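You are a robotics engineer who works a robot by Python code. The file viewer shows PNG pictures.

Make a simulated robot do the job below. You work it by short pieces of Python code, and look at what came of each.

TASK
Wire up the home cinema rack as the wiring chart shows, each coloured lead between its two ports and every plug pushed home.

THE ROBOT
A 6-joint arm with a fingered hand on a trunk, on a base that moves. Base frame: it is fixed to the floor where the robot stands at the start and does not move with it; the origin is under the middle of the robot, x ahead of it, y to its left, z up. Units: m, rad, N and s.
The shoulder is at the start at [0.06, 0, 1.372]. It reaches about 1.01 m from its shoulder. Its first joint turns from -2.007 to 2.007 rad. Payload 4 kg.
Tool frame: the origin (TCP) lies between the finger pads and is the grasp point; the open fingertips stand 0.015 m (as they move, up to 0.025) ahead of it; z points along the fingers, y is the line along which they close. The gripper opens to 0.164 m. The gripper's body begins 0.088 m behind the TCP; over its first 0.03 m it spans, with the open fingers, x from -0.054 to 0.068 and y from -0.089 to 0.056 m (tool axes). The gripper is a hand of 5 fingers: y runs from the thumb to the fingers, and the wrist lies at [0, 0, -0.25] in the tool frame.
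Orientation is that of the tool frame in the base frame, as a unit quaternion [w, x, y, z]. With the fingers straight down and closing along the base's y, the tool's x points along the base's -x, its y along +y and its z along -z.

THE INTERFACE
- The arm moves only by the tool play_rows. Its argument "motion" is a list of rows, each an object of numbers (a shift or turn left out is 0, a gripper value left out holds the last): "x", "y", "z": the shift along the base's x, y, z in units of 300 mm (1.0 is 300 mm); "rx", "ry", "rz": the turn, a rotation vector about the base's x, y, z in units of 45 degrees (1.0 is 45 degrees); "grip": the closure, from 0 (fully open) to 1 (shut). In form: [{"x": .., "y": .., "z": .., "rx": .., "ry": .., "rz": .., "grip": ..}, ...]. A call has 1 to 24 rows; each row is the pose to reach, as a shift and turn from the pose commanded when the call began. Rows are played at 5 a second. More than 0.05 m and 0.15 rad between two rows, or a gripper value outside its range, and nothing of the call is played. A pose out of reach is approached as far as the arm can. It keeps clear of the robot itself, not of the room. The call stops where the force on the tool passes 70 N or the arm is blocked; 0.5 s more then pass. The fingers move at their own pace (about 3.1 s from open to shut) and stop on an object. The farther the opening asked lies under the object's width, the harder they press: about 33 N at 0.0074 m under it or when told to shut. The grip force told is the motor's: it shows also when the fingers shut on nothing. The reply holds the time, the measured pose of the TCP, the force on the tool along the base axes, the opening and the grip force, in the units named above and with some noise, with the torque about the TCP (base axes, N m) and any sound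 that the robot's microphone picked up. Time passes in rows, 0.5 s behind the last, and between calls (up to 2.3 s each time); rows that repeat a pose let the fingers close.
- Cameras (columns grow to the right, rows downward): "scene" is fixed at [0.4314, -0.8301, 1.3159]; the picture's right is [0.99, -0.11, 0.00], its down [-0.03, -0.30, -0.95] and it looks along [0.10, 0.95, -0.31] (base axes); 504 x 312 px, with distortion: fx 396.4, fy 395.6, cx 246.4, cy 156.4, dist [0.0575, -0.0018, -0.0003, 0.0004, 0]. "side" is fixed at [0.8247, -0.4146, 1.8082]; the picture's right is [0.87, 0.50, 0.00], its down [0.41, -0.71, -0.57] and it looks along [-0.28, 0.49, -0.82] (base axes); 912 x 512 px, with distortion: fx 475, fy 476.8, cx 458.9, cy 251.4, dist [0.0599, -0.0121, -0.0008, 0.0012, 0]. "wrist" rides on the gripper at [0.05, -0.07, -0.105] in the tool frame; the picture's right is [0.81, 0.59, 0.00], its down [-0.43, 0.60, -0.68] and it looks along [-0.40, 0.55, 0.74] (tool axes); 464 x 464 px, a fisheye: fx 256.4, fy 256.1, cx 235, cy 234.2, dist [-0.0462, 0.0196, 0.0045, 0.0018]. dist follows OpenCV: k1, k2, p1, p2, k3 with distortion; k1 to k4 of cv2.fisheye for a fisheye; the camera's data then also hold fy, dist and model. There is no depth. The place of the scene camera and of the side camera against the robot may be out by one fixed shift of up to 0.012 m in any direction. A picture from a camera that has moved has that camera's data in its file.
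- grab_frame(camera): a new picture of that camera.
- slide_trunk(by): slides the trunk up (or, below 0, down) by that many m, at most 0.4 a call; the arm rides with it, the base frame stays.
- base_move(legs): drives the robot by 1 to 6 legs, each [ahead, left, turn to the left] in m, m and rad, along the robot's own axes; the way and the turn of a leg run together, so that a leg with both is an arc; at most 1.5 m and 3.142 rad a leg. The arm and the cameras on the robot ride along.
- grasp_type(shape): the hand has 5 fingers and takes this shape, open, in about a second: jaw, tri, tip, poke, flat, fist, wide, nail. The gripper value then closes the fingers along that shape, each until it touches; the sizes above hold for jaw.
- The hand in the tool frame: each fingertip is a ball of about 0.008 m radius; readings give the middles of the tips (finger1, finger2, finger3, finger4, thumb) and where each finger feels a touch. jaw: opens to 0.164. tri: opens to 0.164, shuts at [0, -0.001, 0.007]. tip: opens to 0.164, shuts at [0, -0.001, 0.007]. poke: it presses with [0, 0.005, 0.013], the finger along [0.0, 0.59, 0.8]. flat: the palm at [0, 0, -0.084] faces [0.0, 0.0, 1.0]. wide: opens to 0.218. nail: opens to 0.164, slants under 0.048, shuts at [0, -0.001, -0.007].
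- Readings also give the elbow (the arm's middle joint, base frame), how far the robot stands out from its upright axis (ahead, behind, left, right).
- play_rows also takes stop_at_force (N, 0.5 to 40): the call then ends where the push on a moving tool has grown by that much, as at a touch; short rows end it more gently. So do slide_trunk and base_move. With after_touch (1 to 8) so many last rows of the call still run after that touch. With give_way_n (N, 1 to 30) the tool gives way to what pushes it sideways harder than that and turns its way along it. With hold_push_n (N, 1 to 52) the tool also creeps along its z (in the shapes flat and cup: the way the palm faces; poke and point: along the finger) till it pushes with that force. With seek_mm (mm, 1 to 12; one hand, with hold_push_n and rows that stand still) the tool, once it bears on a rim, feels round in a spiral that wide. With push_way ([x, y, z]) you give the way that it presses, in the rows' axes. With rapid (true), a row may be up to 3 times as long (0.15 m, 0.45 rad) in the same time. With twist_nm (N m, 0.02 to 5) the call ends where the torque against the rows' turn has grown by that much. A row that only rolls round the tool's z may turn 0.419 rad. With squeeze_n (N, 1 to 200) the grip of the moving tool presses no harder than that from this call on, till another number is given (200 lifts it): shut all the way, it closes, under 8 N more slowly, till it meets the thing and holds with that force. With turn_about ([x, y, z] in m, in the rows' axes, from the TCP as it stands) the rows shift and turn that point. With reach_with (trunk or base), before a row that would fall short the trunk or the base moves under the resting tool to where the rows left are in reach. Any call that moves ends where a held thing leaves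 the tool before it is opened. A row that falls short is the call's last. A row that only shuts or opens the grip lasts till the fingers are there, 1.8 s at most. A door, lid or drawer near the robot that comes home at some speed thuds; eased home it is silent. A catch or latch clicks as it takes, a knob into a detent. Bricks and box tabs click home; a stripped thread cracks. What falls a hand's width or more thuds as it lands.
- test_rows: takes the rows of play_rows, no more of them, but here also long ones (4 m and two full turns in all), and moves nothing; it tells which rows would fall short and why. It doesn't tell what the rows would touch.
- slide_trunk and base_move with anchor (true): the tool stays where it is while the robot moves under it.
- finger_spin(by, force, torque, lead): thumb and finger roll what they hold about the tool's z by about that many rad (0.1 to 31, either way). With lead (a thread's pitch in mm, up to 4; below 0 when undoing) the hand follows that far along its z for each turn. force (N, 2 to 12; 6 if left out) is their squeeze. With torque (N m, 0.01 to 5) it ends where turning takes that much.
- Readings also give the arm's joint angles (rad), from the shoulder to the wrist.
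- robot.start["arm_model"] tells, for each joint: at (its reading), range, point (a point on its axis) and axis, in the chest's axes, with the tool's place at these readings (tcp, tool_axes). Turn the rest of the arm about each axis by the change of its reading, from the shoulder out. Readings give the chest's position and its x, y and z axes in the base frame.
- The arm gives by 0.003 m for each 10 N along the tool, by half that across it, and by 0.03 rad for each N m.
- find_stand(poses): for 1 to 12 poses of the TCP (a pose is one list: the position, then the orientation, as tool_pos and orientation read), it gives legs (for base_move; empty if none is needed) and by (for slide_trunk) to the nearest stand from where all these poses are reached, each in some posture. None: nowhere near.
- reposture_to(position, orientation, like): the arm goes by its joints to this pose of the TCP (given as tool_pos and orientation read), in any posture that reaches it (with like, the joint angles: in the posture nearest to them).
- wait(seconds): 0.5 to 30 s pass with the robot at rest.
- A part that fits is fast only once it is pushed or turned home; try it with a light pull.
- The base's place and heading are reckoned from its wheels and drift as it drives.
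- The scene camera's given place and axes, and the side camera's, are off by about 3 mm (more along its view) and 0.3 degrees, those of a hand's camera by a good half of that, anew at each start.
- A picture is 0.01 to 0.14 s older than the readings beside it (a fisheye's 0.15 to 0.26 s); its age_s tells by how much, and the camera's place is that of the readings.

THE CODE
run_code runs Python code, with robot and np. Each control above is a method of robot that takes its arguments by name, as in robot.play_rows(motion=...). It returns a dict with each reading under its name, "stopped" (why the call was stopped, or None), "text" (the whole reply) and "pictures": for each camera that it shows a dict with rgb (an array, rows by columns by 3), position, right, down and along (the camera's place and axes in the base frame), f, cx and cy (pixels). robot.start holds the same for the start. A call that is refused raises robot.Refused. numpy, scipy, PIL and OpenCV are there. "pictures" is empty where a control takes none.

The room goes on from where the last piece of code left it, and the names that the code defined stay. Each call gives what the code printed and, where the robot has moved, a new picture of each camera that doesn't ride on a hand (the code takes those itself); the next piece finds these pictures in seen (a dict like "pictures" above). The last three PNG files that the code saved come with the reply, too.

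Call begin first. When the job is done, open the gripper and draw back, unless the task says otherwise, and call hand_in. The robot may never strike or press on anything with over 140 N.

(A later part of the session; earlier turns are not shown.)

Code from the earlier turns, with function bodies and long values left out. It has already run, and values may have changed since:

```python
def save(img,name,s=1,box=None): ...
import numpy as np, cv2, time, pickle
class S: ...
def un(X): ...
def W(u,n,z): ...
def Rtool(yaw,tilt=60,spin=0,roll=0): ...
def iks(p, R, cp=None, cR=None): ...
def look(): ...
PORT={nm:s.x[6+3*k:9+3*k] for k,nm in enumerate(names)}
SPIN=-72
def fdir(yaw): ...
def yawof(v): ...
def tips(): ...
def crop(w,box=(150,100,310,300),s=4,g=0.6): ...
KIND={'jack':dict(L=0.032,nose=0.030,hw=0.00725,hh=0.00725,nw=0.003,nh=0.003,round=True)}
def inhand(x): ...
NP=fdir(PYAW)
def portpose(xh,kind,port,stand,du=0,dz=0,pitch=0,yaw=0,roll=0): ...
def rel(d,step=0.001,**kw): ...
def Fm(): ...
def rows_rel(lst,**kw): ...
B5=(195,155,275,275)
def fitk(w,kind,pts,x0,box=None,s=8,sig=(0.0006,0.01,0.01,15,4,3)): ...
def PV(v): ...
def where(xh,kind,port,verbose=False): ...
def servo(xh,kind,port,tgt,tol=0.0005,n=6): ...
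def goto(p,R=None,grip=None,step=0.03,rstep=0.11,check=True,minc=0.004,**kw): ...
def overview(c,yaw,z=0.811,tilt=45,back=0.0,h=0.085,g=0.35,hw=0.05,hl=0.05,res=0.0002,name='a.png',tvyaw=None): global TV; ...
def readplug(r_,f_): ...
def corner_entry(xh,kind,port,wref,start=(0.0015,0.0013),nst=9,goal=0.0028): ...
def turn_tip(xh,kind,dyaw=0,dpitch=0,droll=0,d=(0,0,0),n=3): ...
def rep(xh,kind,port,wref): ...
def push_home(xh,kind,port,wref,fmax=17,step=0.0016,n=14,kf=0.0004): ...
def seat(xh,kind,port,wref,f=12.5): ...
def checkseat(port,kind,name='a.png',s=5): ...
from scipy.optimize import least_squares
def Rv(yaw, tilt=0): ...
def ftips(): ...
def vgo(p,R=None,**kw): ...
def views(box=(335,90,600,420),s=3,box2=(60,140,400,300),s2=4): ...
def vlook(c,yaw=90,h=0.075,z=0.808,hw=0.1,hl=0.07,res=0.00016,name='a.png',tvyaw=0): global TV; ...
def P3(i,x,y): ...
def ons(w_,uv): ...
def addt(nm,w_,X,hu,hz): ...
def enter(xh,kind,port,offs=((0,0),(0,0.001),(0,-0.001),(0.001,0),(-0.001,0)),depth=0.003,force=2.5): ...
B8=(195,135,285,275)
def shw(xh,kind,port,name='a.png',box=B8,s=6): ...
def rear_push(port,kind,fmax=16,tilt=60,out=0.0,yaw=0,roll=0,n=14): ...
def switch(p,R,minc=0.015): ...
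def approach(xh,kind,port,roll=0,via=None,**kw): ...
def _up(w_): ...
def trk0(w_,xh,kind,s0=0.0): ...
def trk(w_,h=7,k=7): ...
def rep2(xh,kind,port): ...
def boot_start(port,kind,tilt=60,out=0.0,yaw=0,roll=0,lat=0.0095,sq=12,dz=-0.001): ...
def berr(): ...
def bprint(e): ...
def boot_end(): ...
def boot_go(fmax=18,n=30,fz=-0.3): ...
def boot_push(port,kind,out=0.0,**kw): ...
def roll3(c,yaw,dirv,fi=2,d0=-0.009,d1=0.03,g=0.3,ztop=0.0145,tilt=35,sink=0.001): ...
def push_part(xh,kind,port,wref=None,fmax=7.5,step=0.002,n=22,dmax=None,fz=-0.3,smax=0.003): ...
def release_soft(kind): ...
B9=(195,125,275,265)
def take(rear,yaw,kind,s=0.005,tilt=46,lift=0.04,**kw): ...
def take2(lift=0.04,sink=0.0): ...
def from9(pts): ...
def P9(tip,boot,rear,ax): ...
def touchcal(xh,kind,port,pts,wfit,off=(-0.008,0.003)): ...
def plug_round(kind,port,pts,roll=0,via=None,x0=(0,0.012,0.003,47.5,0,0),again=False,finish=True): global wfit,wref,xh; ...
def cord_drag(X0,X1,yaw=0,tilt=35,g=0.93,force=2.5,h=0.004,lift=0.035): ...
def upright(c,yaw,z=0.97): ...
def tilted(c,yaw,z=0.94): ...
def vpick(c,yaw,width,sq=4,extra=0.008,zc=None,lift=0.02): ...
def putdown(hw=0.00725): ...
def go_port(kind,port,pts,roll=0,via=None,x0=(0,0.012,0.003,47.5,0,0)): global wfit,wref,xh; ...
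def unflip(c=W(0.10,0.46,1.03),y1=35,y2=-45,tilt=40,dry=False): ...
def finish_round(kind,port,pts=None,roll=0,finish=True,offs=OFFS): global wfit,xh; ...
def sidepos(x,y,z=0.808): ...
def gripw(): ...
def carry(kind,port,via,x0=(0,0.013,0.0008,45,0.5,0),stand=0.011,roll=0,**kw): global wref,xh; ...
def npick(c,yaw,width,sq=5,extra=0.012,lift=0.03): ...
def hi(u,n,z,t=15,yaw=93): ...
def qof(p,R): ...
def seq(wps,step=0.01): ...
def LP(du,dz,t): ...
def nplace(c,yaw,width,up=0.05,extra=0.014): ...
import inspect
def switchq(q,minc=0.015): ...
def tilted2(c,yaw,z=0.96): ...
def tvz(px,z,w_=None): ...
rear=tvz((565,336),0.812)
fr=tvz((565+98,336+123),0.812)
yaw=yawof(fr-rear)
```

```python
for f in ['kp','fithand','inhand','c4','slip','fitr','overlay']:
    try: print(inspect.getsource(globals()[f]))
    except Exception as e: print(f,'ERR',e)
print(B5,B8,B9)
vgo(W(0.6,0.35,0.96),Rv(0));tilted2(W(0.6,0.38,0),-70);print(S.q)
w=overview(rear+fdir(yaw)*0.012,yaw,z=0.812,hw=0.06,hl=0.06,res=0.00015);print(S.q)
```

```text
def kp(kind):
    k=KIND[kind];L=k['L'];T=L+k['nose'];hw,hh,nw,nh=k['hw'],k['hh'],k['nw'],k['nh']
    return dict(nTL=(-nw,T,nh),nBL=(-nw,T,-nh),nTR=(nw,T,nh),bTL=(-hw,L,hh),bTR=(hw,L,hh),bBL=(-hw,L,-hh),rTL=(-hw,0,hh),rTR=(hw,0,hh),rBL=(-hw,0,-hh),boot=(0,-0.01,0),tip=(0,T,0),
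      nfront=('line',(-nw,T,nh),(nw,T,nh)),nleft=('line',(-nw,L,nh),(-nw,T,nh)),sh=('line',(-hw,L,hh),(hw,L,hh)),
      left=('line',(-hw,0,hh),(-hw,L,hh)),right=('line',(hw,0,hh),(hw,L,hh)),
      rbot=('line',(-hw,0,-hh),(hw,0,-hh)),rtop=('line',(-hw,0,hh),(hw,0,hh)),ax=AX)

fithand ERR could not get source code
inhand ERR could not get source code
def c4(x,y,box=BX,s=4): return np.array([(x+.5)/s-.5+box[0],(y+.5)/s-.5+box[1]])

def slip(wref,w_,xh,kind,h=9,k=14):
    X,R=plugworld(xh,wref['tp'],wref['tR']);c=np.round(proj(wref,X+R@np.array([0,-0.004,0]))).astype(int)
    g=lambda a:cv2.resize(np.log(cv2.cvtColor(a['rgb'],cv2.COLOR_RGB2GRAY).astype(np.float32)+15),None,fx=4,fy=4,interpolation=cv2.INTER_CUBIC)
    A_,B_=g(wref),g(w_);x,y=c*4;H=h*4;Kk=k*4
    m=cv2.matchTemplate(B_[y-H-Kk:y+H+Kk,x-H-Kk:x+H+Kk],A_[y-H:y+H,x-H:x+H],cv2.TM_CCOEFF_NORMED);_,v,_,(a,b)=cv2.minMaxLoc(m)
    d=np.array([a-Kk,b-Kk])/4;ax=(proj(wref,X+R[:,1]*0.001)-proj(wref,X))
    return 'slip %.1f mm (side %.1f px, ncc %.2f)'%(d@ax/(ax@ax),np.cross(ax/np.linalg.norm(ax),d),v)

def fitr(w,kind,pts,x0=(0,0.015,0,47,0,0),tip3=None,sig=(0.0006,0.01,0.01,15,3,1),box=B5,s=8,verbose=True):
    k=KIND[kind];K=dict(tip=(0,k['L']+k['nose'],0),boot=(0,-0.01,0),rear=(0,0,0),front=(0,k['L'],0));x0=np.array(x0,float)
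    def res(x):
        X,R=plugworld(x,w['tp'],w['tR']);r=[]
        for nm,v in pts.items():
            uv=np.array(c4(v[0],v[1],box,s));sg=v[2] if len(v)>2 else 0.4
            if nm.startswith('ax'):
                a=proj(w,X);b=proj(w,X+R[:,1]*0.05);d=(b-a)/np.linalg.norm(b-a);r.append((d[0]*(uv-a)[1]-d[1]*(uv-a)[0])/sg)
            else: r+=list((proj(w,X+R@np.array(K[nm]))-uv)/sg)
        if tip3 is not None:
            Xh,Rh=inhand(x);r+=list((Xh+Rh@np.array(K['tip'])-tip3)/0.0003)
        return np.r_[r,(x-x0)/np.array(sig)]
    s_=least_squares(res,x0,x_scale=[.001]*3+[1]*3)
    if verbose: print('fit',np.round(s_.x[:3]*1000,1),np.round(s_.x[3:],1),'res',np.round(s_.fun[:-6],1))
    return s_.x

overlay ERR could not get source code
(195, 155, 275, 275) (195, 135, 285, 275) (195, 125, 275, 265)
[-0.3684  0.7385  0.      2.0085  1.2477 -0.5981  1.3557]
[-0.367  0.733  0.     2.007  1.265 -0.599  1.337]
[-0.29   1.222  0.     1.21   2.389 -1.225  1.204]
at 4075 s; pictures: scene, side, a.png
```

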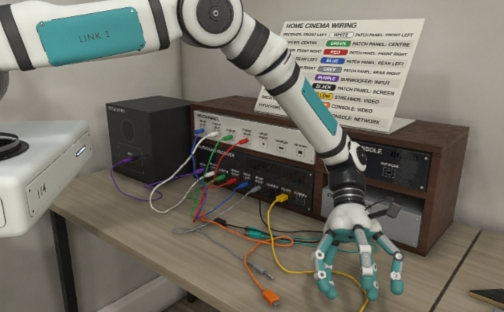

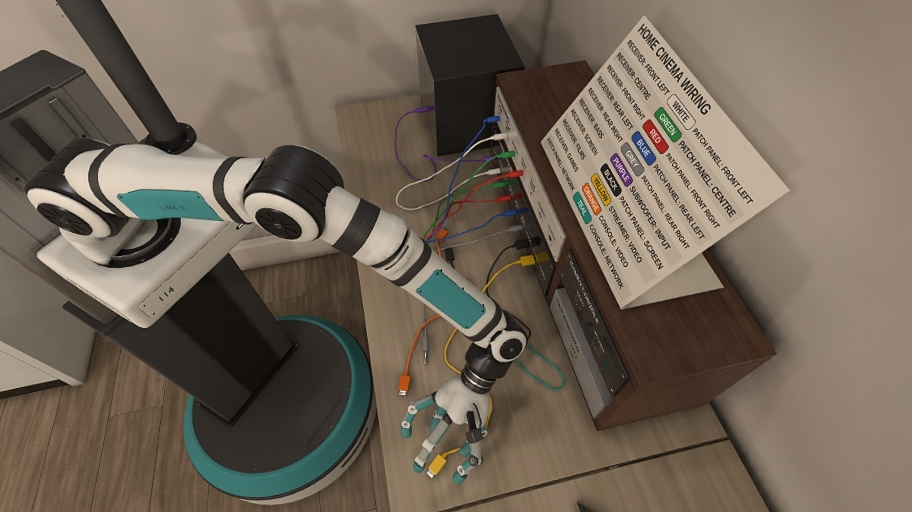

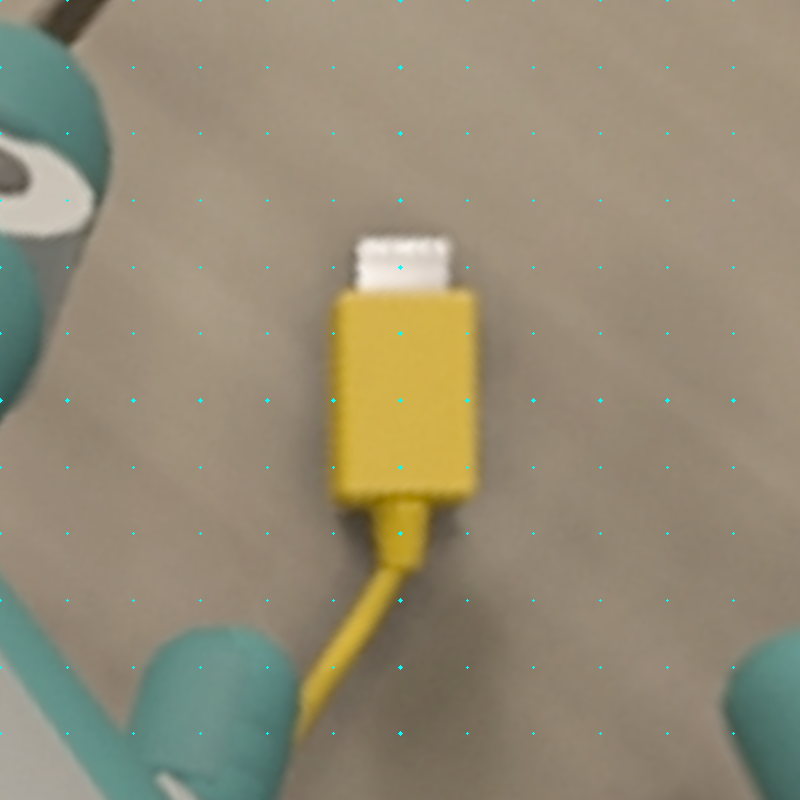

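```python
rear,yaw=readplug((407,494),(409,291))
ok=take(rear,yaw,'hdmi',s=0.005);print(ok,gripw())
```

```text
rear [0.6586 0.3333 0.812 ] yaw -142.0 len 30.5
clr 0.1262 margin 0.2
touch err [ 2.2 -0.2  0.5] True
 t 4088.6 tips [[1, -27, 7], [26, -8, 7], [18, 22, 7], [-17, 22, 7], [-26, -9, 7]] op 0.0376 gf 0.1 touch [None, None, [14, 26, 10], [-13, 27, 9], None]
[ 0.2 -0.7  2.1]
 t 4095.4 tips [[0, -16, 2], [16, -5, 2], [16, 14, 4], [-17, 15, 5], [-20, -6, 4]] op 0.0347 gf 6.0 touch [None, None, [10, 16, 3], [-10, 16, 5], None]
[-0.1 -0.1  0. ]
 t 4104.7 tips [[0, -13, 1], [14, -4, 1], [16, 12, 5], [-15, 13, 4], [-17, -5, 3]] op 0.0343 gf 9.1 touch [None, None, [11, 12, 4], [-10, 12, 4], None]
True 0.031514282476362995
at 4105 s; pictures: scene, side, a.png
```

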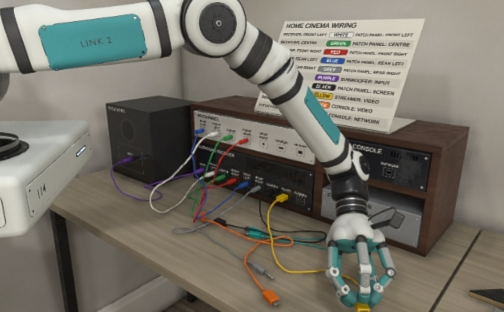

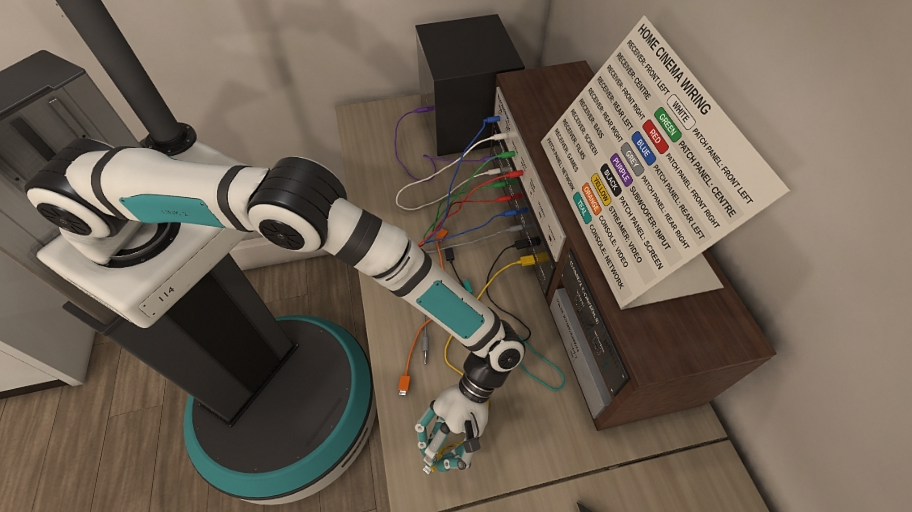

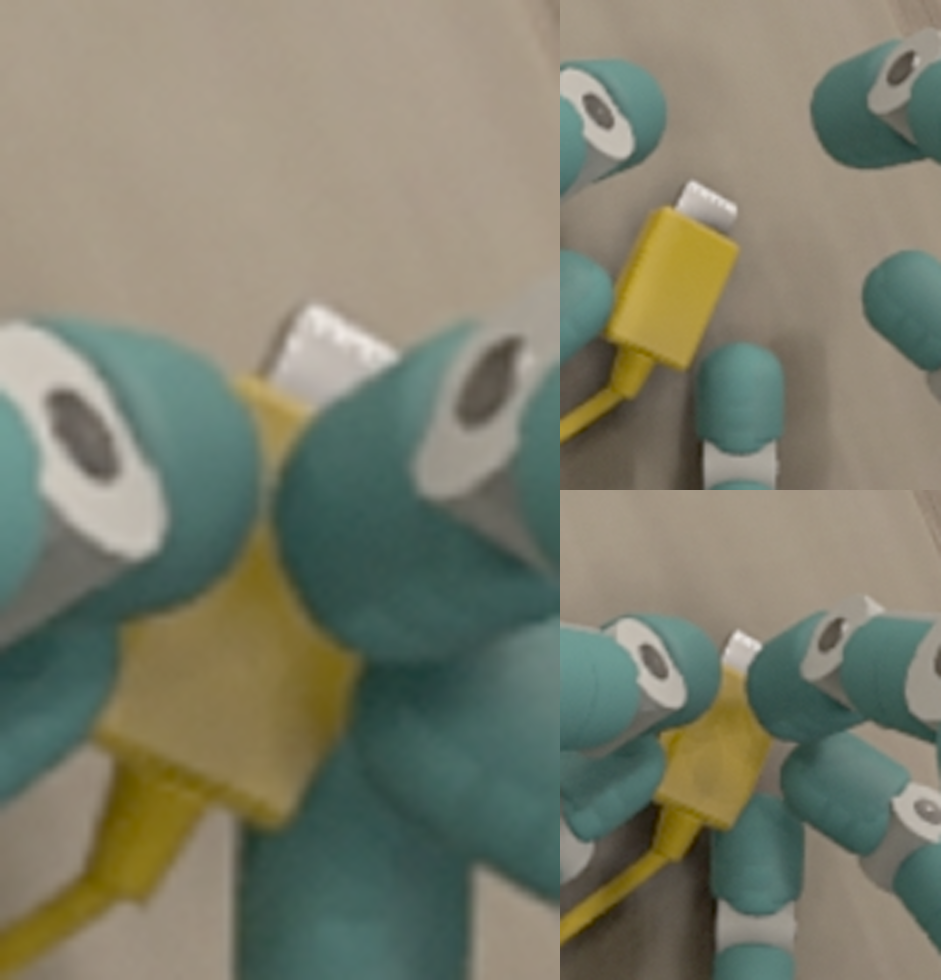

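```python
print({k:un(v) for k,v in PORT.items() if k in('S_VID','C_VID','C_NET','R_GAME','P_NET','P_SCR')})
carry('hdmi','S_VID',[(0.66,0.35,0.90,-100),(0.60,0.41,0.91,-45),(0.545,0.50,0.89,0)],x0=(0,0.015,0,46.5,0,0),stand=0.014)
wfit=S.wl;save(crop(wfit,B5,8,0.6),'a.png');print(Fm(),S.q)
```

```text
{'C_NET': array([0.5753, 0.642 , 0.9919]), 'C_VID': array([0.4852, 0.6417, 0.992 ]), 'P_NET': array([0.3252, 0.6407, 0.9923]), 'P_SCR': array([0.2603, 0.6403, 0.9924]), 'R_GAME': array([0.3327, 0.6413, 0.8465]), 'S_VID': array([0.5302, 0.642 , 0.8469])}
loc n=6 d(unz)mm [ 1.8  0.8 -1.3] sd [0.2 0.2 0.3] rot [ 0.01  0.03 -0.03] med px 0.25
[  0.8 -14.8   1. ]
 t 4121.4 tips [[0, -10, 3], [10, -3, 4], [15, 10, 4], [-16, 10, 5], [-12, -4, 3]] op 0.0202 gf 9.3 touch [None, None, [10, 8, 5], [-11, 9, 6], None]
[ 0.1823 -0.1711  0.14  ] [-0.274  1.183  0.     1.401 -1.058 -0.394  2.567]
at 4122 s; pictures: scene, side, b.png, a.png
```

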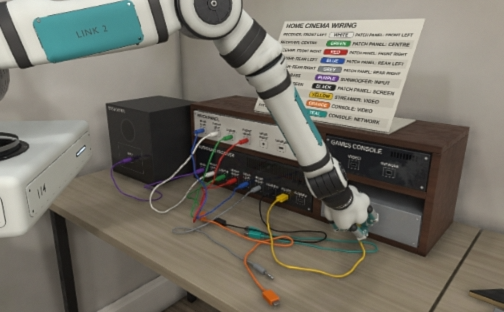

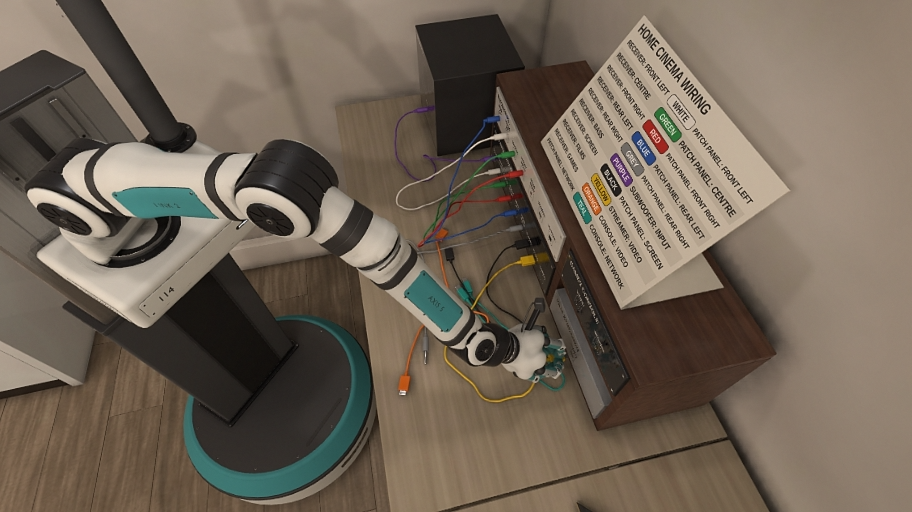

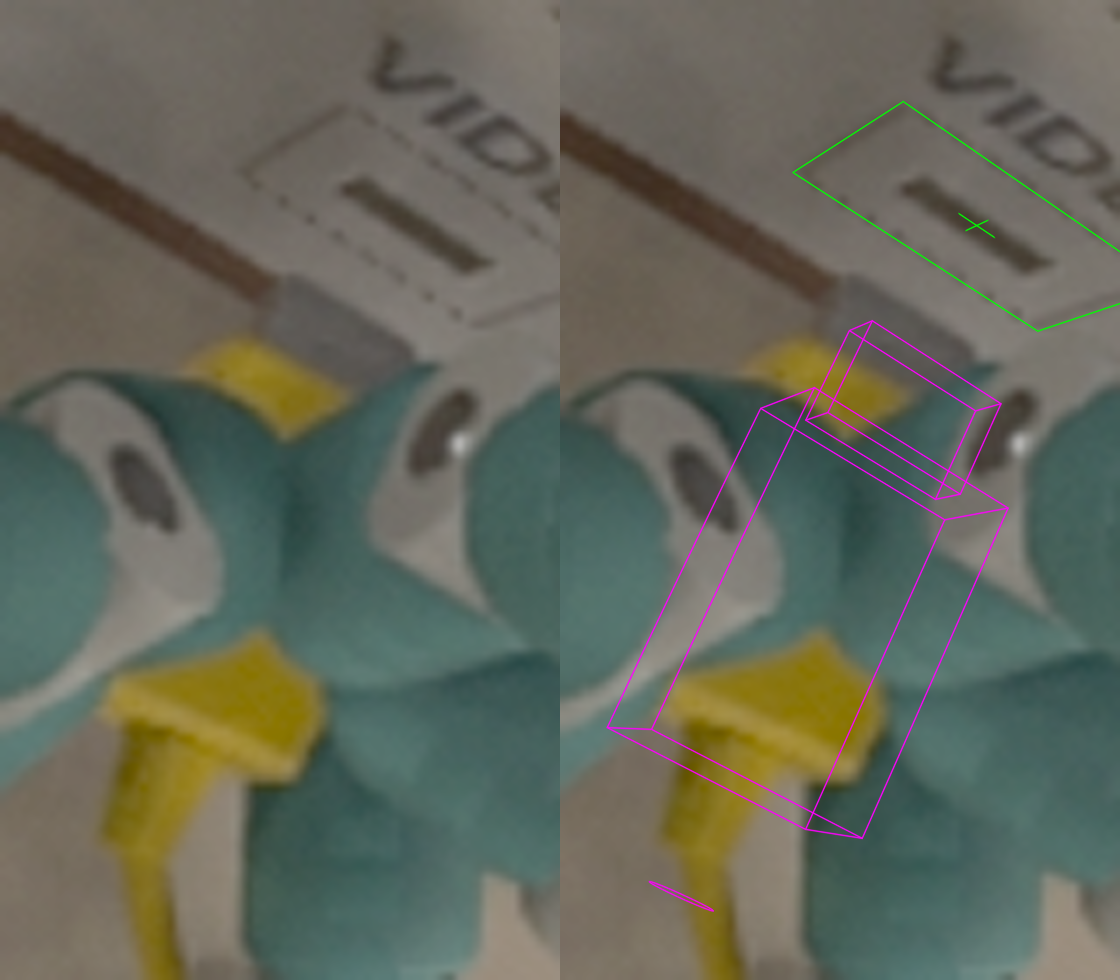

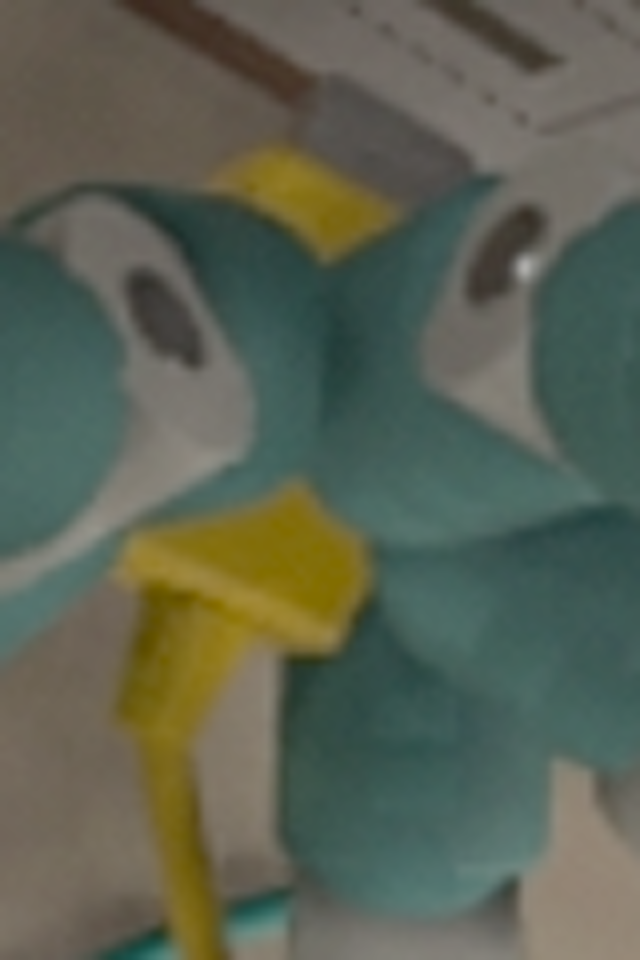

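```python
pts=dict(nTL=(335,72),nfront=(440,135),bTL=(275,142),sh=(360,188),rtop=(230,590),rTR=(338,645),rbot=(130,584),right=(362,600),boot=(152,730),bBL=(212,182,1.0))
xh=fitk(wfit,'hdmi',pts,x0=[0,0.015,0,48,0,0]);print(xh)
where(xh,'hdmi','S_VID');shw(xh,'hdmi','S_VID','b.png',box=B9,s=7);print(np.round(where(xh,'hdmi','S_VID')*1000,1))
```

```text
fit [-1.2 13.3  4.1] [48.2  2.   0.4] sd [0.4 0.5 0.8 1.2 0.7 2. ] res [-0.4 -0.1 -0.2 -0.5  0.9 -1.7 -0.5  2.4  1.1  2.1 -1.1 -1.6 -1.6 -0.1 -0.8 -2.  -0.2  0.4  0.   0.5  0.1]
[-0.0012  0.0133  0.0041 48.1653  2.0339  0.4199]
[ -1.8 -10.7  -1.6]
at 4126 s; pictures: scene, side, b.png
```

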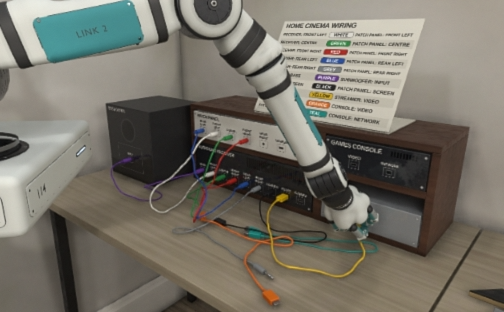

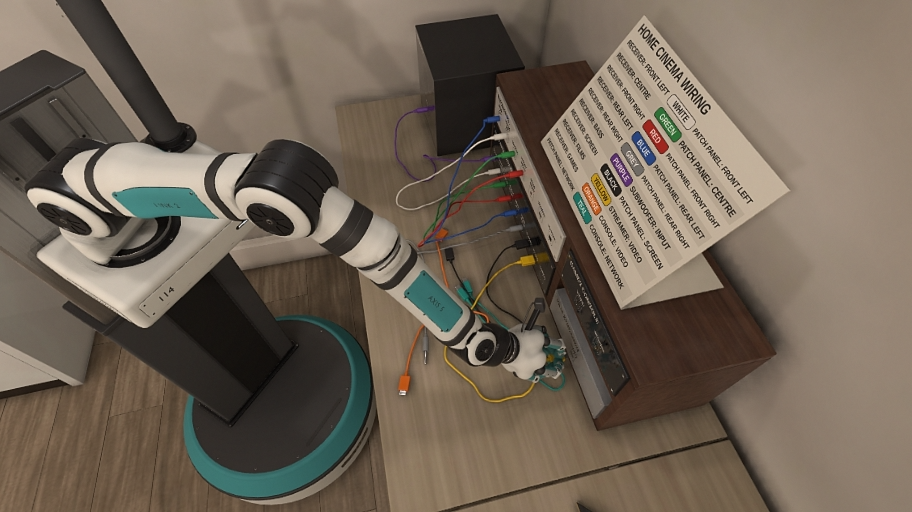

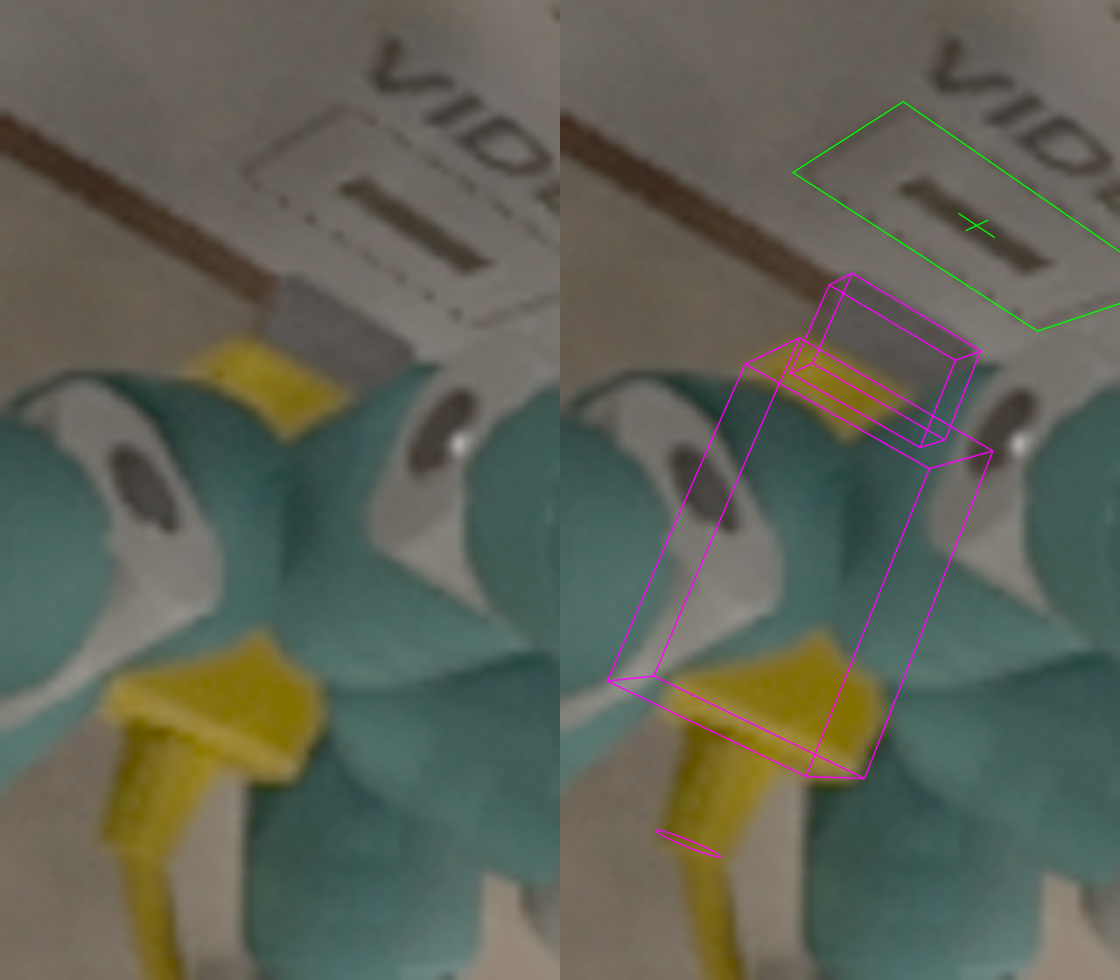

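```python
def touchcal2(xh,kind,port,off=(0.0,0.007)):
    k=KIND[kind];p,R=portpose(xh,kind,port,0.008,du=off[0],dz=off[1]);goto(p,R,step=0.004,rstep=0.03)
    servo(xh,kind,port,(off[0],-0.006,off[1]),tol=0.0012,n=3)
    r=rel(NP*0.012,step=0.0008,stop_at_force=1.5);e=where(xh,kind,port);F=Fm();wl=S.wl
    if F[1]>-0.6:
        rows_rel([(NP*0.0008,None)]*2);e=where(xh,kind,port);F=Fm();wl=S.wl
    print('touch',np.round(e*1000,1),np.round(F,1),r['stopped'] is not None)
    rows_rel([(-NP*0.005,None)]*2)
    if r['stopped'] is None: return None
    T=PORT[port]+PV(e);d=T-wl['position'];T2=wl['position']+d*((PORT[port]-NP*0.0002-wl['position'])@NP)/(d@NP)
    tip3=wl['tR'].T@(T2-wl['tp'])
    def res(x):
        Xh,Rh=inhand(np.r_[x,xh[3:]]);return (Xh+Rh@np.array([0,k['L']+k['nose'],0])-tip3)*1000
    x2=np.r_[least_squares(res,xh[:3],x_scale=0.001).x,xh[3:]];print('cal',np.round(x2[:3]*1000,1));return x2
x2=touchcal2(xh,'hdmi','S_VID');xh0=xh.copy()
if x2 is not None and np.linalg.norm(x2[:3]-xh[:3])<0.004:
    xh=x2;p,R=portpose(xh,'hdmi','S_VID',0.006,pitch=4,yaw=-5);goto(p,R,step=0.003,rstep=0.03);wref=look()
    ok=corner_entry(xh,'hdmi','S_VID',wref);print(ok)
shw(xh,'hdmi','S_VID','b.png',box=B9,s=7)
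```

```text
servo 1 [ 0.3 -5.7  7.7]
touch [-0.8 -1.2  7.4] [ 0.2 -2.1  0.2] True
cal [-0.4 14.2  6.3]
servo 1 [ 1.4 -3.3  0.7]
[ 2.7 -0.4  0.9] [ 0.5 -3.3  0.5] slip -0.3 mm (side -0.0 px, ncc 0.98) 0.0197
[ 2.1 -0.6  1.6] [ 0.6 -2.6 -0.3] slip -0.1 mm (side 0.1 px, ncc 0.99) 0.0197
[ 1.  -0.5  0.4] [ 0.1 -0.5  0.2] slip 0.2 mm (side 0.9 px, ncc 0.97) 0.0197
[ 0.5 -0.1  0.9] [ 0.3 -1.  -0.1] slip 0.3 mm (side 1.2 px, ncc 0.97) 0.0197
[-0.5  0.8  0.7] [ 1.2 -2.1 -0.1] slip 0.2 mm (side 0.9 px, ncc 0.97) 0.0197
[-0.7  0.8  0.6] [ 1.5 -2.1  0.5] slip 0.4 mm (side 0.8 px, ncc 0.97) 0.0197
[-1.3  0.9 -0.5] [ 1.3 -2.5  0.2] slip 0.2 mm (side 0.7 px, ncc 0.99) 0.0197
[-1.2  0.6 -1.6] [ 0.6 -1.   0.9] slip 0.2 mm (side 0.4 px, ncc 0.98) 0.0195
[-1.5  0.6 -1.9] [ 2.2 -2.1  0.7] slip 0.4 mm (side 0.3 px, ncc 0.98) 0.0195
False
at 4157 s; pictures: scene, side, b.png
```

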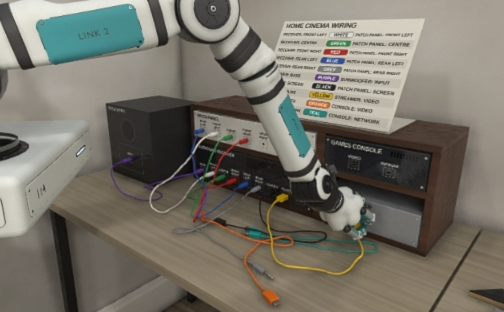

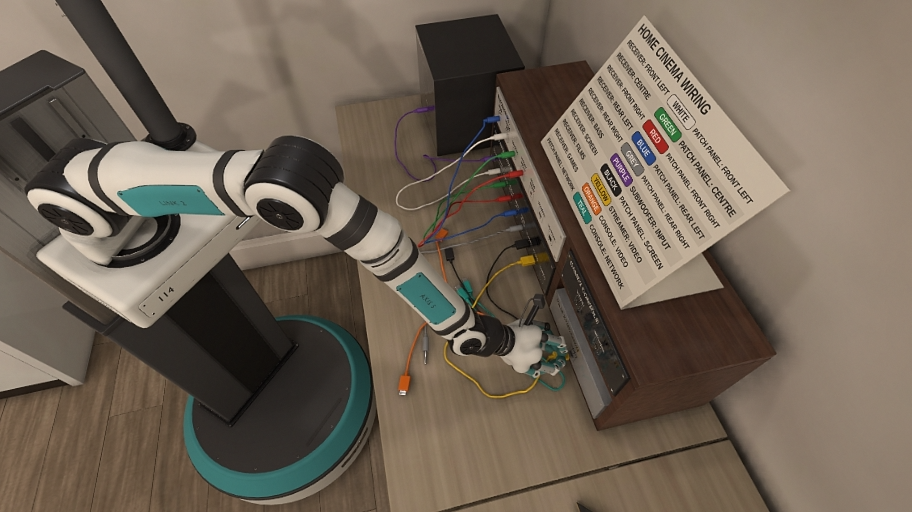

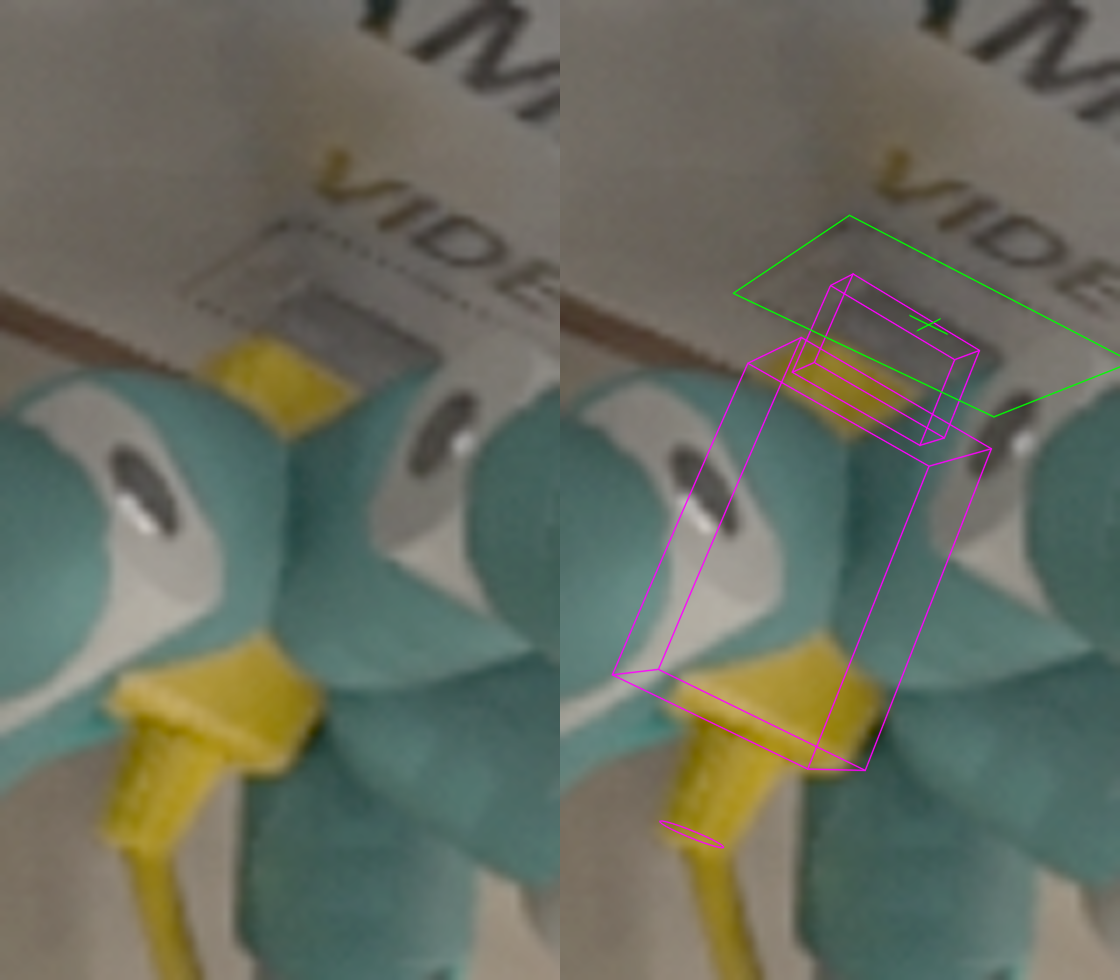

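```python
def square(xh,kind,port,wref,steps,f=3.0):
    for dy,dp in steps:
        F=Fm();d=(np.clip(F[0]*0.0004,-.0007,.0007),float(np.clip((f+F[1])*0.0006,-0.0008,0.0015)),np.clip(F[2]*0.0005,-.0007,.0007))
        turn_tip(xh,kind,dyaw=dy,dpitch=dp,d=d);e=rep(xh,kind,port,wref)
    return e
e=square(xh,'hdmi','S_VID',wref,[(1.5,-1),(1.5,-1),(1.5,-1),(1.5,-1)])
shw(xh,'hdmi','S_VID','b.png',box=B9,s=7)
```

```text
[-1.6  1.1 -1.4] F [ 1.  -3.1 -0.1] yaw -4.1 pitch 3.0 slip -0.1 mm (side 0.3 px, ncc 0.97) 0.0197
[-1.1  1.3 -2. ] F [ 0.4 -3.6  0.5] yaw -2.3 pitch 2.0 slip -0.3 mm (side -0.0 px, ncc 0.96) 0.0197
[-1.2  1.4 -1.4] F [ 1.1 -2.   0.7] yaw -0.8 pitch 1.0 slip -0.1 mm (side 0.3 px, ncc 0.95) 0.0197
[-0.7  1.8 -1.6] F [ 0.4 -1.9  0.3] yaw 0.7 pitch 0.2 slip -0.2 mm (side 0.4 px, ncc 0.92) 0.0197
at 4168 s; pictures: scene, side, b.png
```

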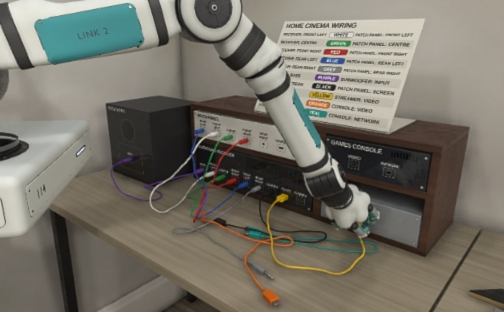

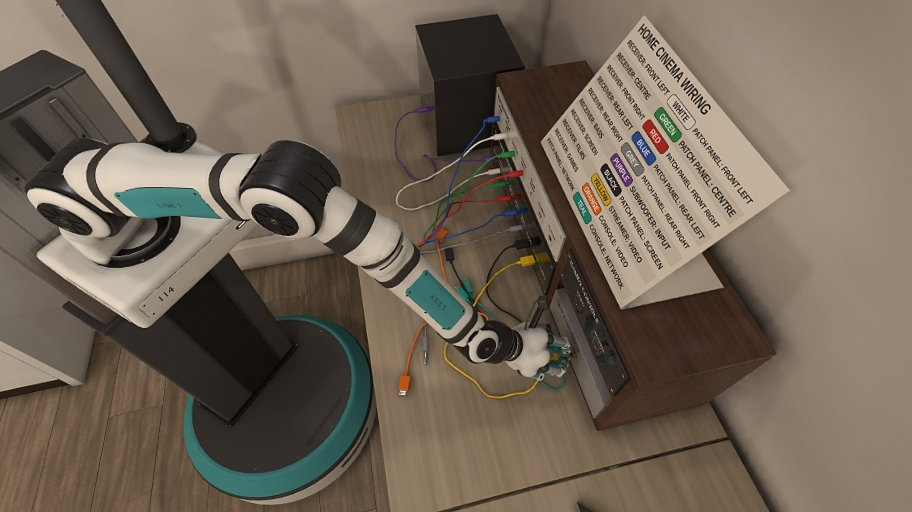

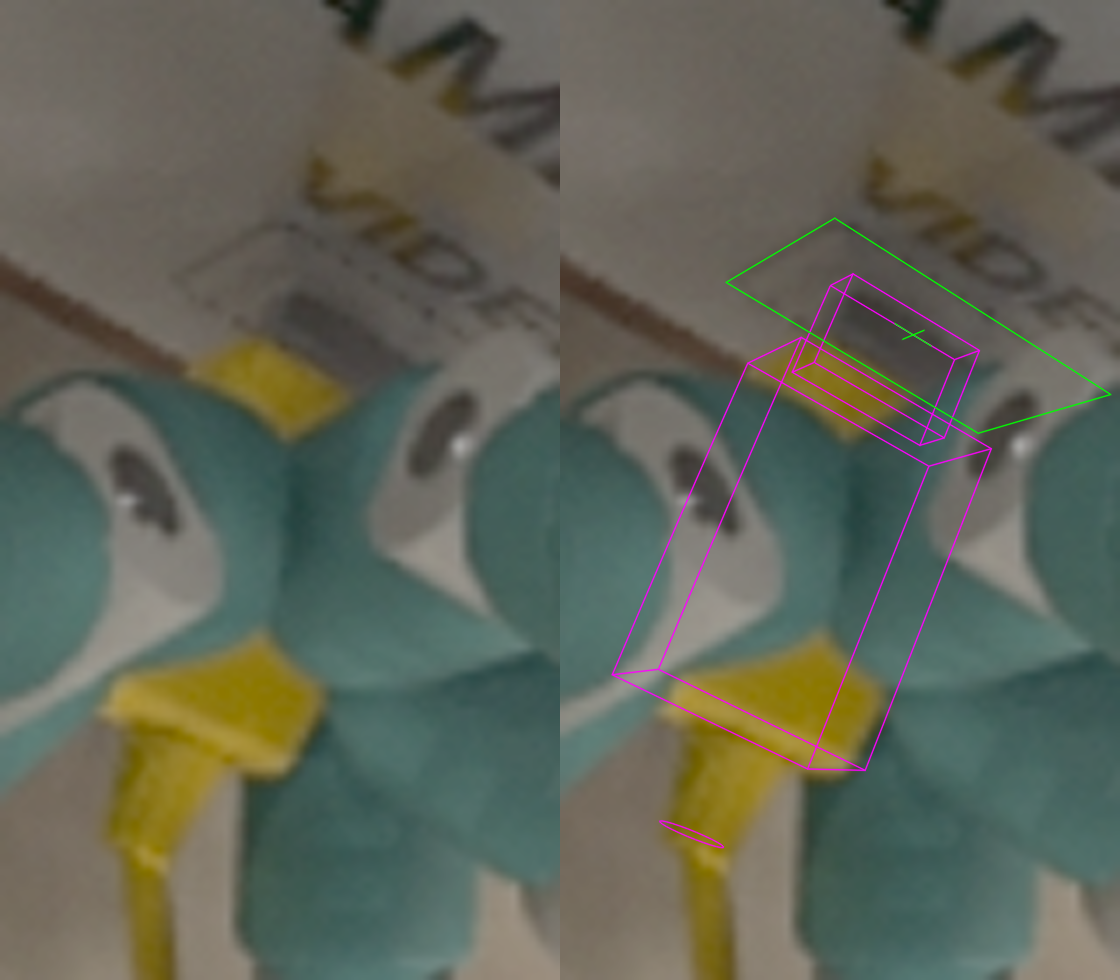

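```python
sn=push_home(xh,'hdmi','S_VID',wref,fmax=9,n=10);print(sn)
shw(xh,'hdmi','S_VID','b.png',box=B9,s=7)
```

```text
[-0.8  2.1 -1.1] F [ 1.  -5.3  1.1] yaw 0.6 pitch -0.1 slip -0.5 mm (side 0.6 px, ncc 0.92) 0.0197
[-0.6  2.6 -1.5] F [ 0.7 -6.2  1.2] yaw 0.7 pitch -0.1 slip -0.7 mm (side 0.5 px, ncc 0.92) 0.0198
[-0.6  4.4 -1. ] F [ 1.  -8.6  1.4] yaw 0.6 pitch -0.2 slip -1.1 mm (side 0.8 px, ncc 0.90) 0.0198
[-0.2  5.4  0.5] F [ 0.  -9.9  0.9] yaw 0.7 pitch -0.3 slip -1.3 mm (side 1.7 px, ncc 0.86) 0.0198
False
at 4176 s; pictures: scene, side, b.png
```

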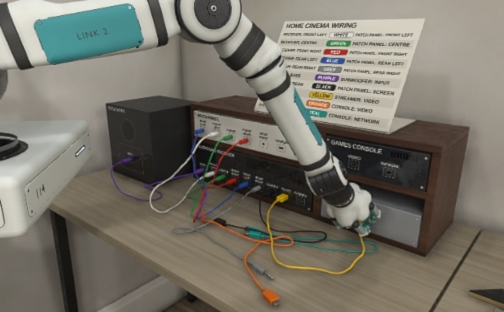

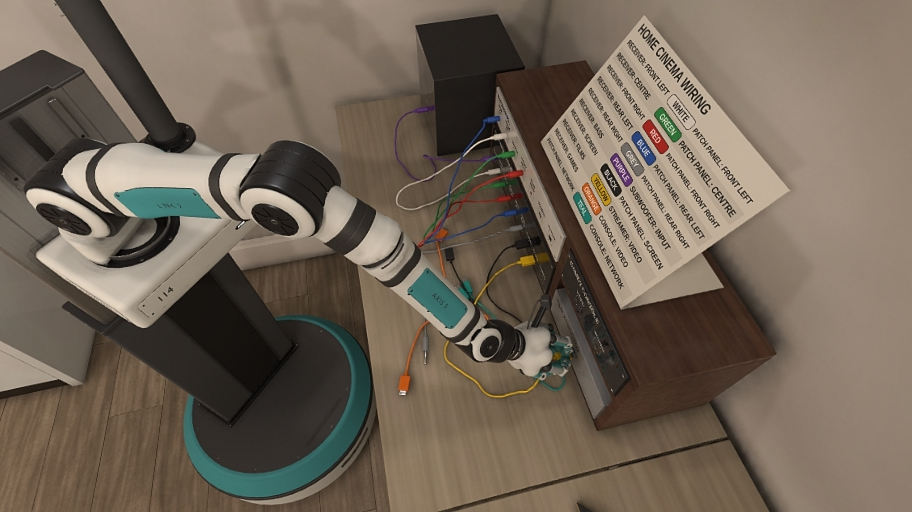

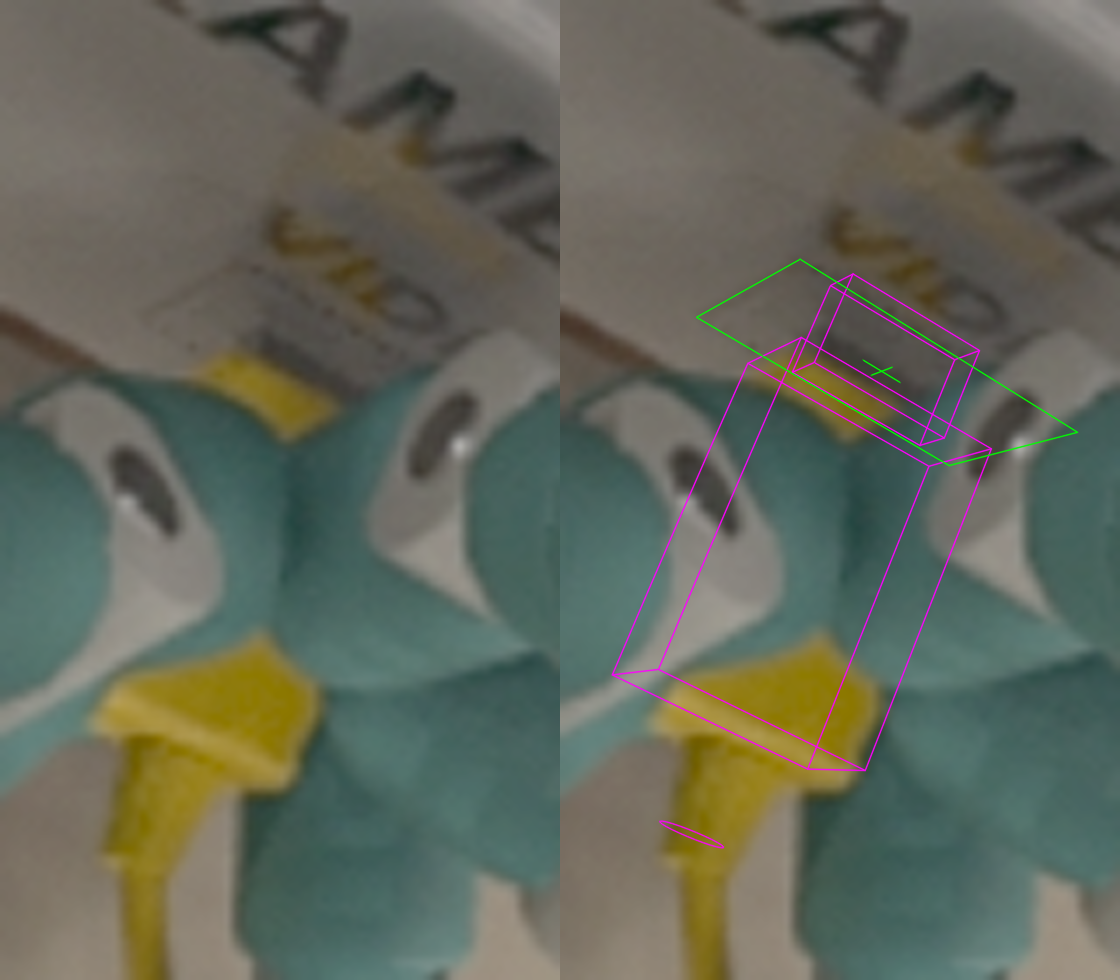

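```python
sn=push_home(xh,'hdmi','S_VID',wref,fmax=14.5,n=8);print(sn)
if sn: seat(xh,'hdmi','S_VID',wref)
shw(xh,'hdmi','S_VID','b.png',box=B9,s=7);tips()
```

```text
[-0.2  6.   1. ] F [  0.1 -11.2   1.6] yaw 0.6 pitch -0.4 slip -1.6 mm (side 1.9 px, ncc 0.84) 0.0198
[0.  9.8 1.8] F [-0.2 -6.2  0.7] yaw 0.7 pitch -0.1 slip -4.8 mm (side 3.6 px, ncc 0.84) 0.0188
[ 0.5 10.3  1.5] F [-0.3 -9.4  1.4] yaw 0.7 pitch -0.2 slip -5.4 mm (side 3.8 px, ncc 0.82) 0.0188
[ 0.2 12.5  2.8] F [ 0.3 -7.5  1. ] yaw 0.6 pitch -0.2 slip -6.2 mm (side 5.1 px, ncc 0.87) 0.0186
[ 0.4 14.2  3.4] F [ 0.2 -7.4  0.7] yaw 0.7 pitch -0.2 slip -6.8 mm (side 5.8 px, ncc 0.86) 0.0186
SOUND heard snap
[ 0.5 14.9  3.3] F [ -0.7 -10.1   0.2] yaw 0.7 pitch -0.3 slip -7.3 mm (side 5.9 px, ncc 0.86) 0.0186
True
[ 0.3 15.4  3.3] F [ -0.2 -12.2   0.5] yaw 0.7 pitch -0.2 slip -7.5 mm (side 5.5 px, ncc 0.88) 0.0186
[ 0.3 15.8  3.3] F [ -2.  -13.8   2.2] yaw 0.7 pitch -0.2 slip -7.7 mm (side 4.6 px, ncc 0.85) 0.0186
 t 4190.5 tips [[0, -8, 1], [10, -2, 2], [14, 8, 6], [-15, 9, 5], [-10, -3, 3]] op 0.0186 gf 8.8 touch [[0, -32, -4], None, [10, 8, 7], [-12, 9, 6], None]
at 4191 s; pictures: scene, side, b.png
```

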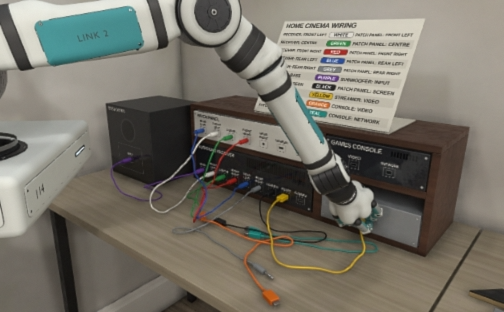

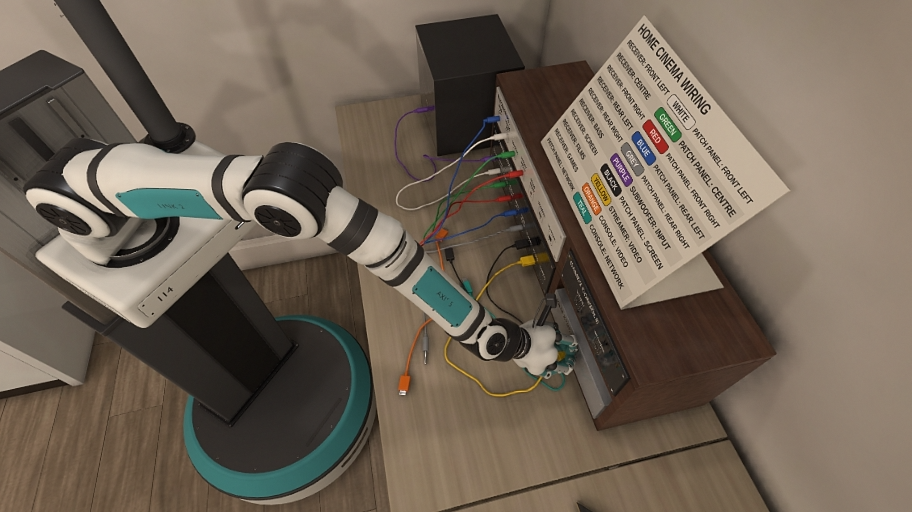

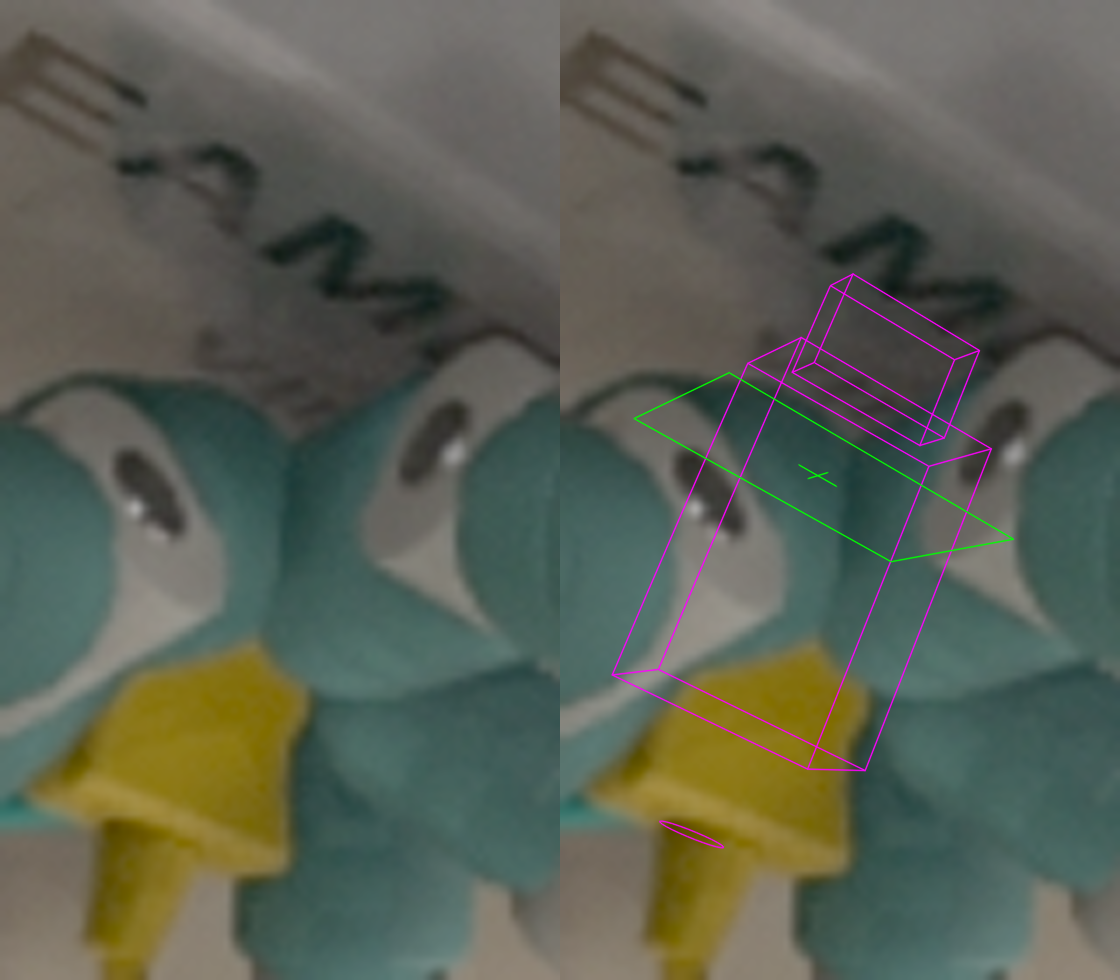

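```python
release_soft('hdmi');checkseat('S_VID','hdmi',s=7)
```

```text
release [[-2.0, -7.4, 0.1], [-1.0, -6.2, -0.2], [-0.7, -7.0, -2.5], [-0.4, -16.3, -2.8], [-0.3, -14.6, -4.9]]
at 4202 s; pictures: scene, side, a.png
```

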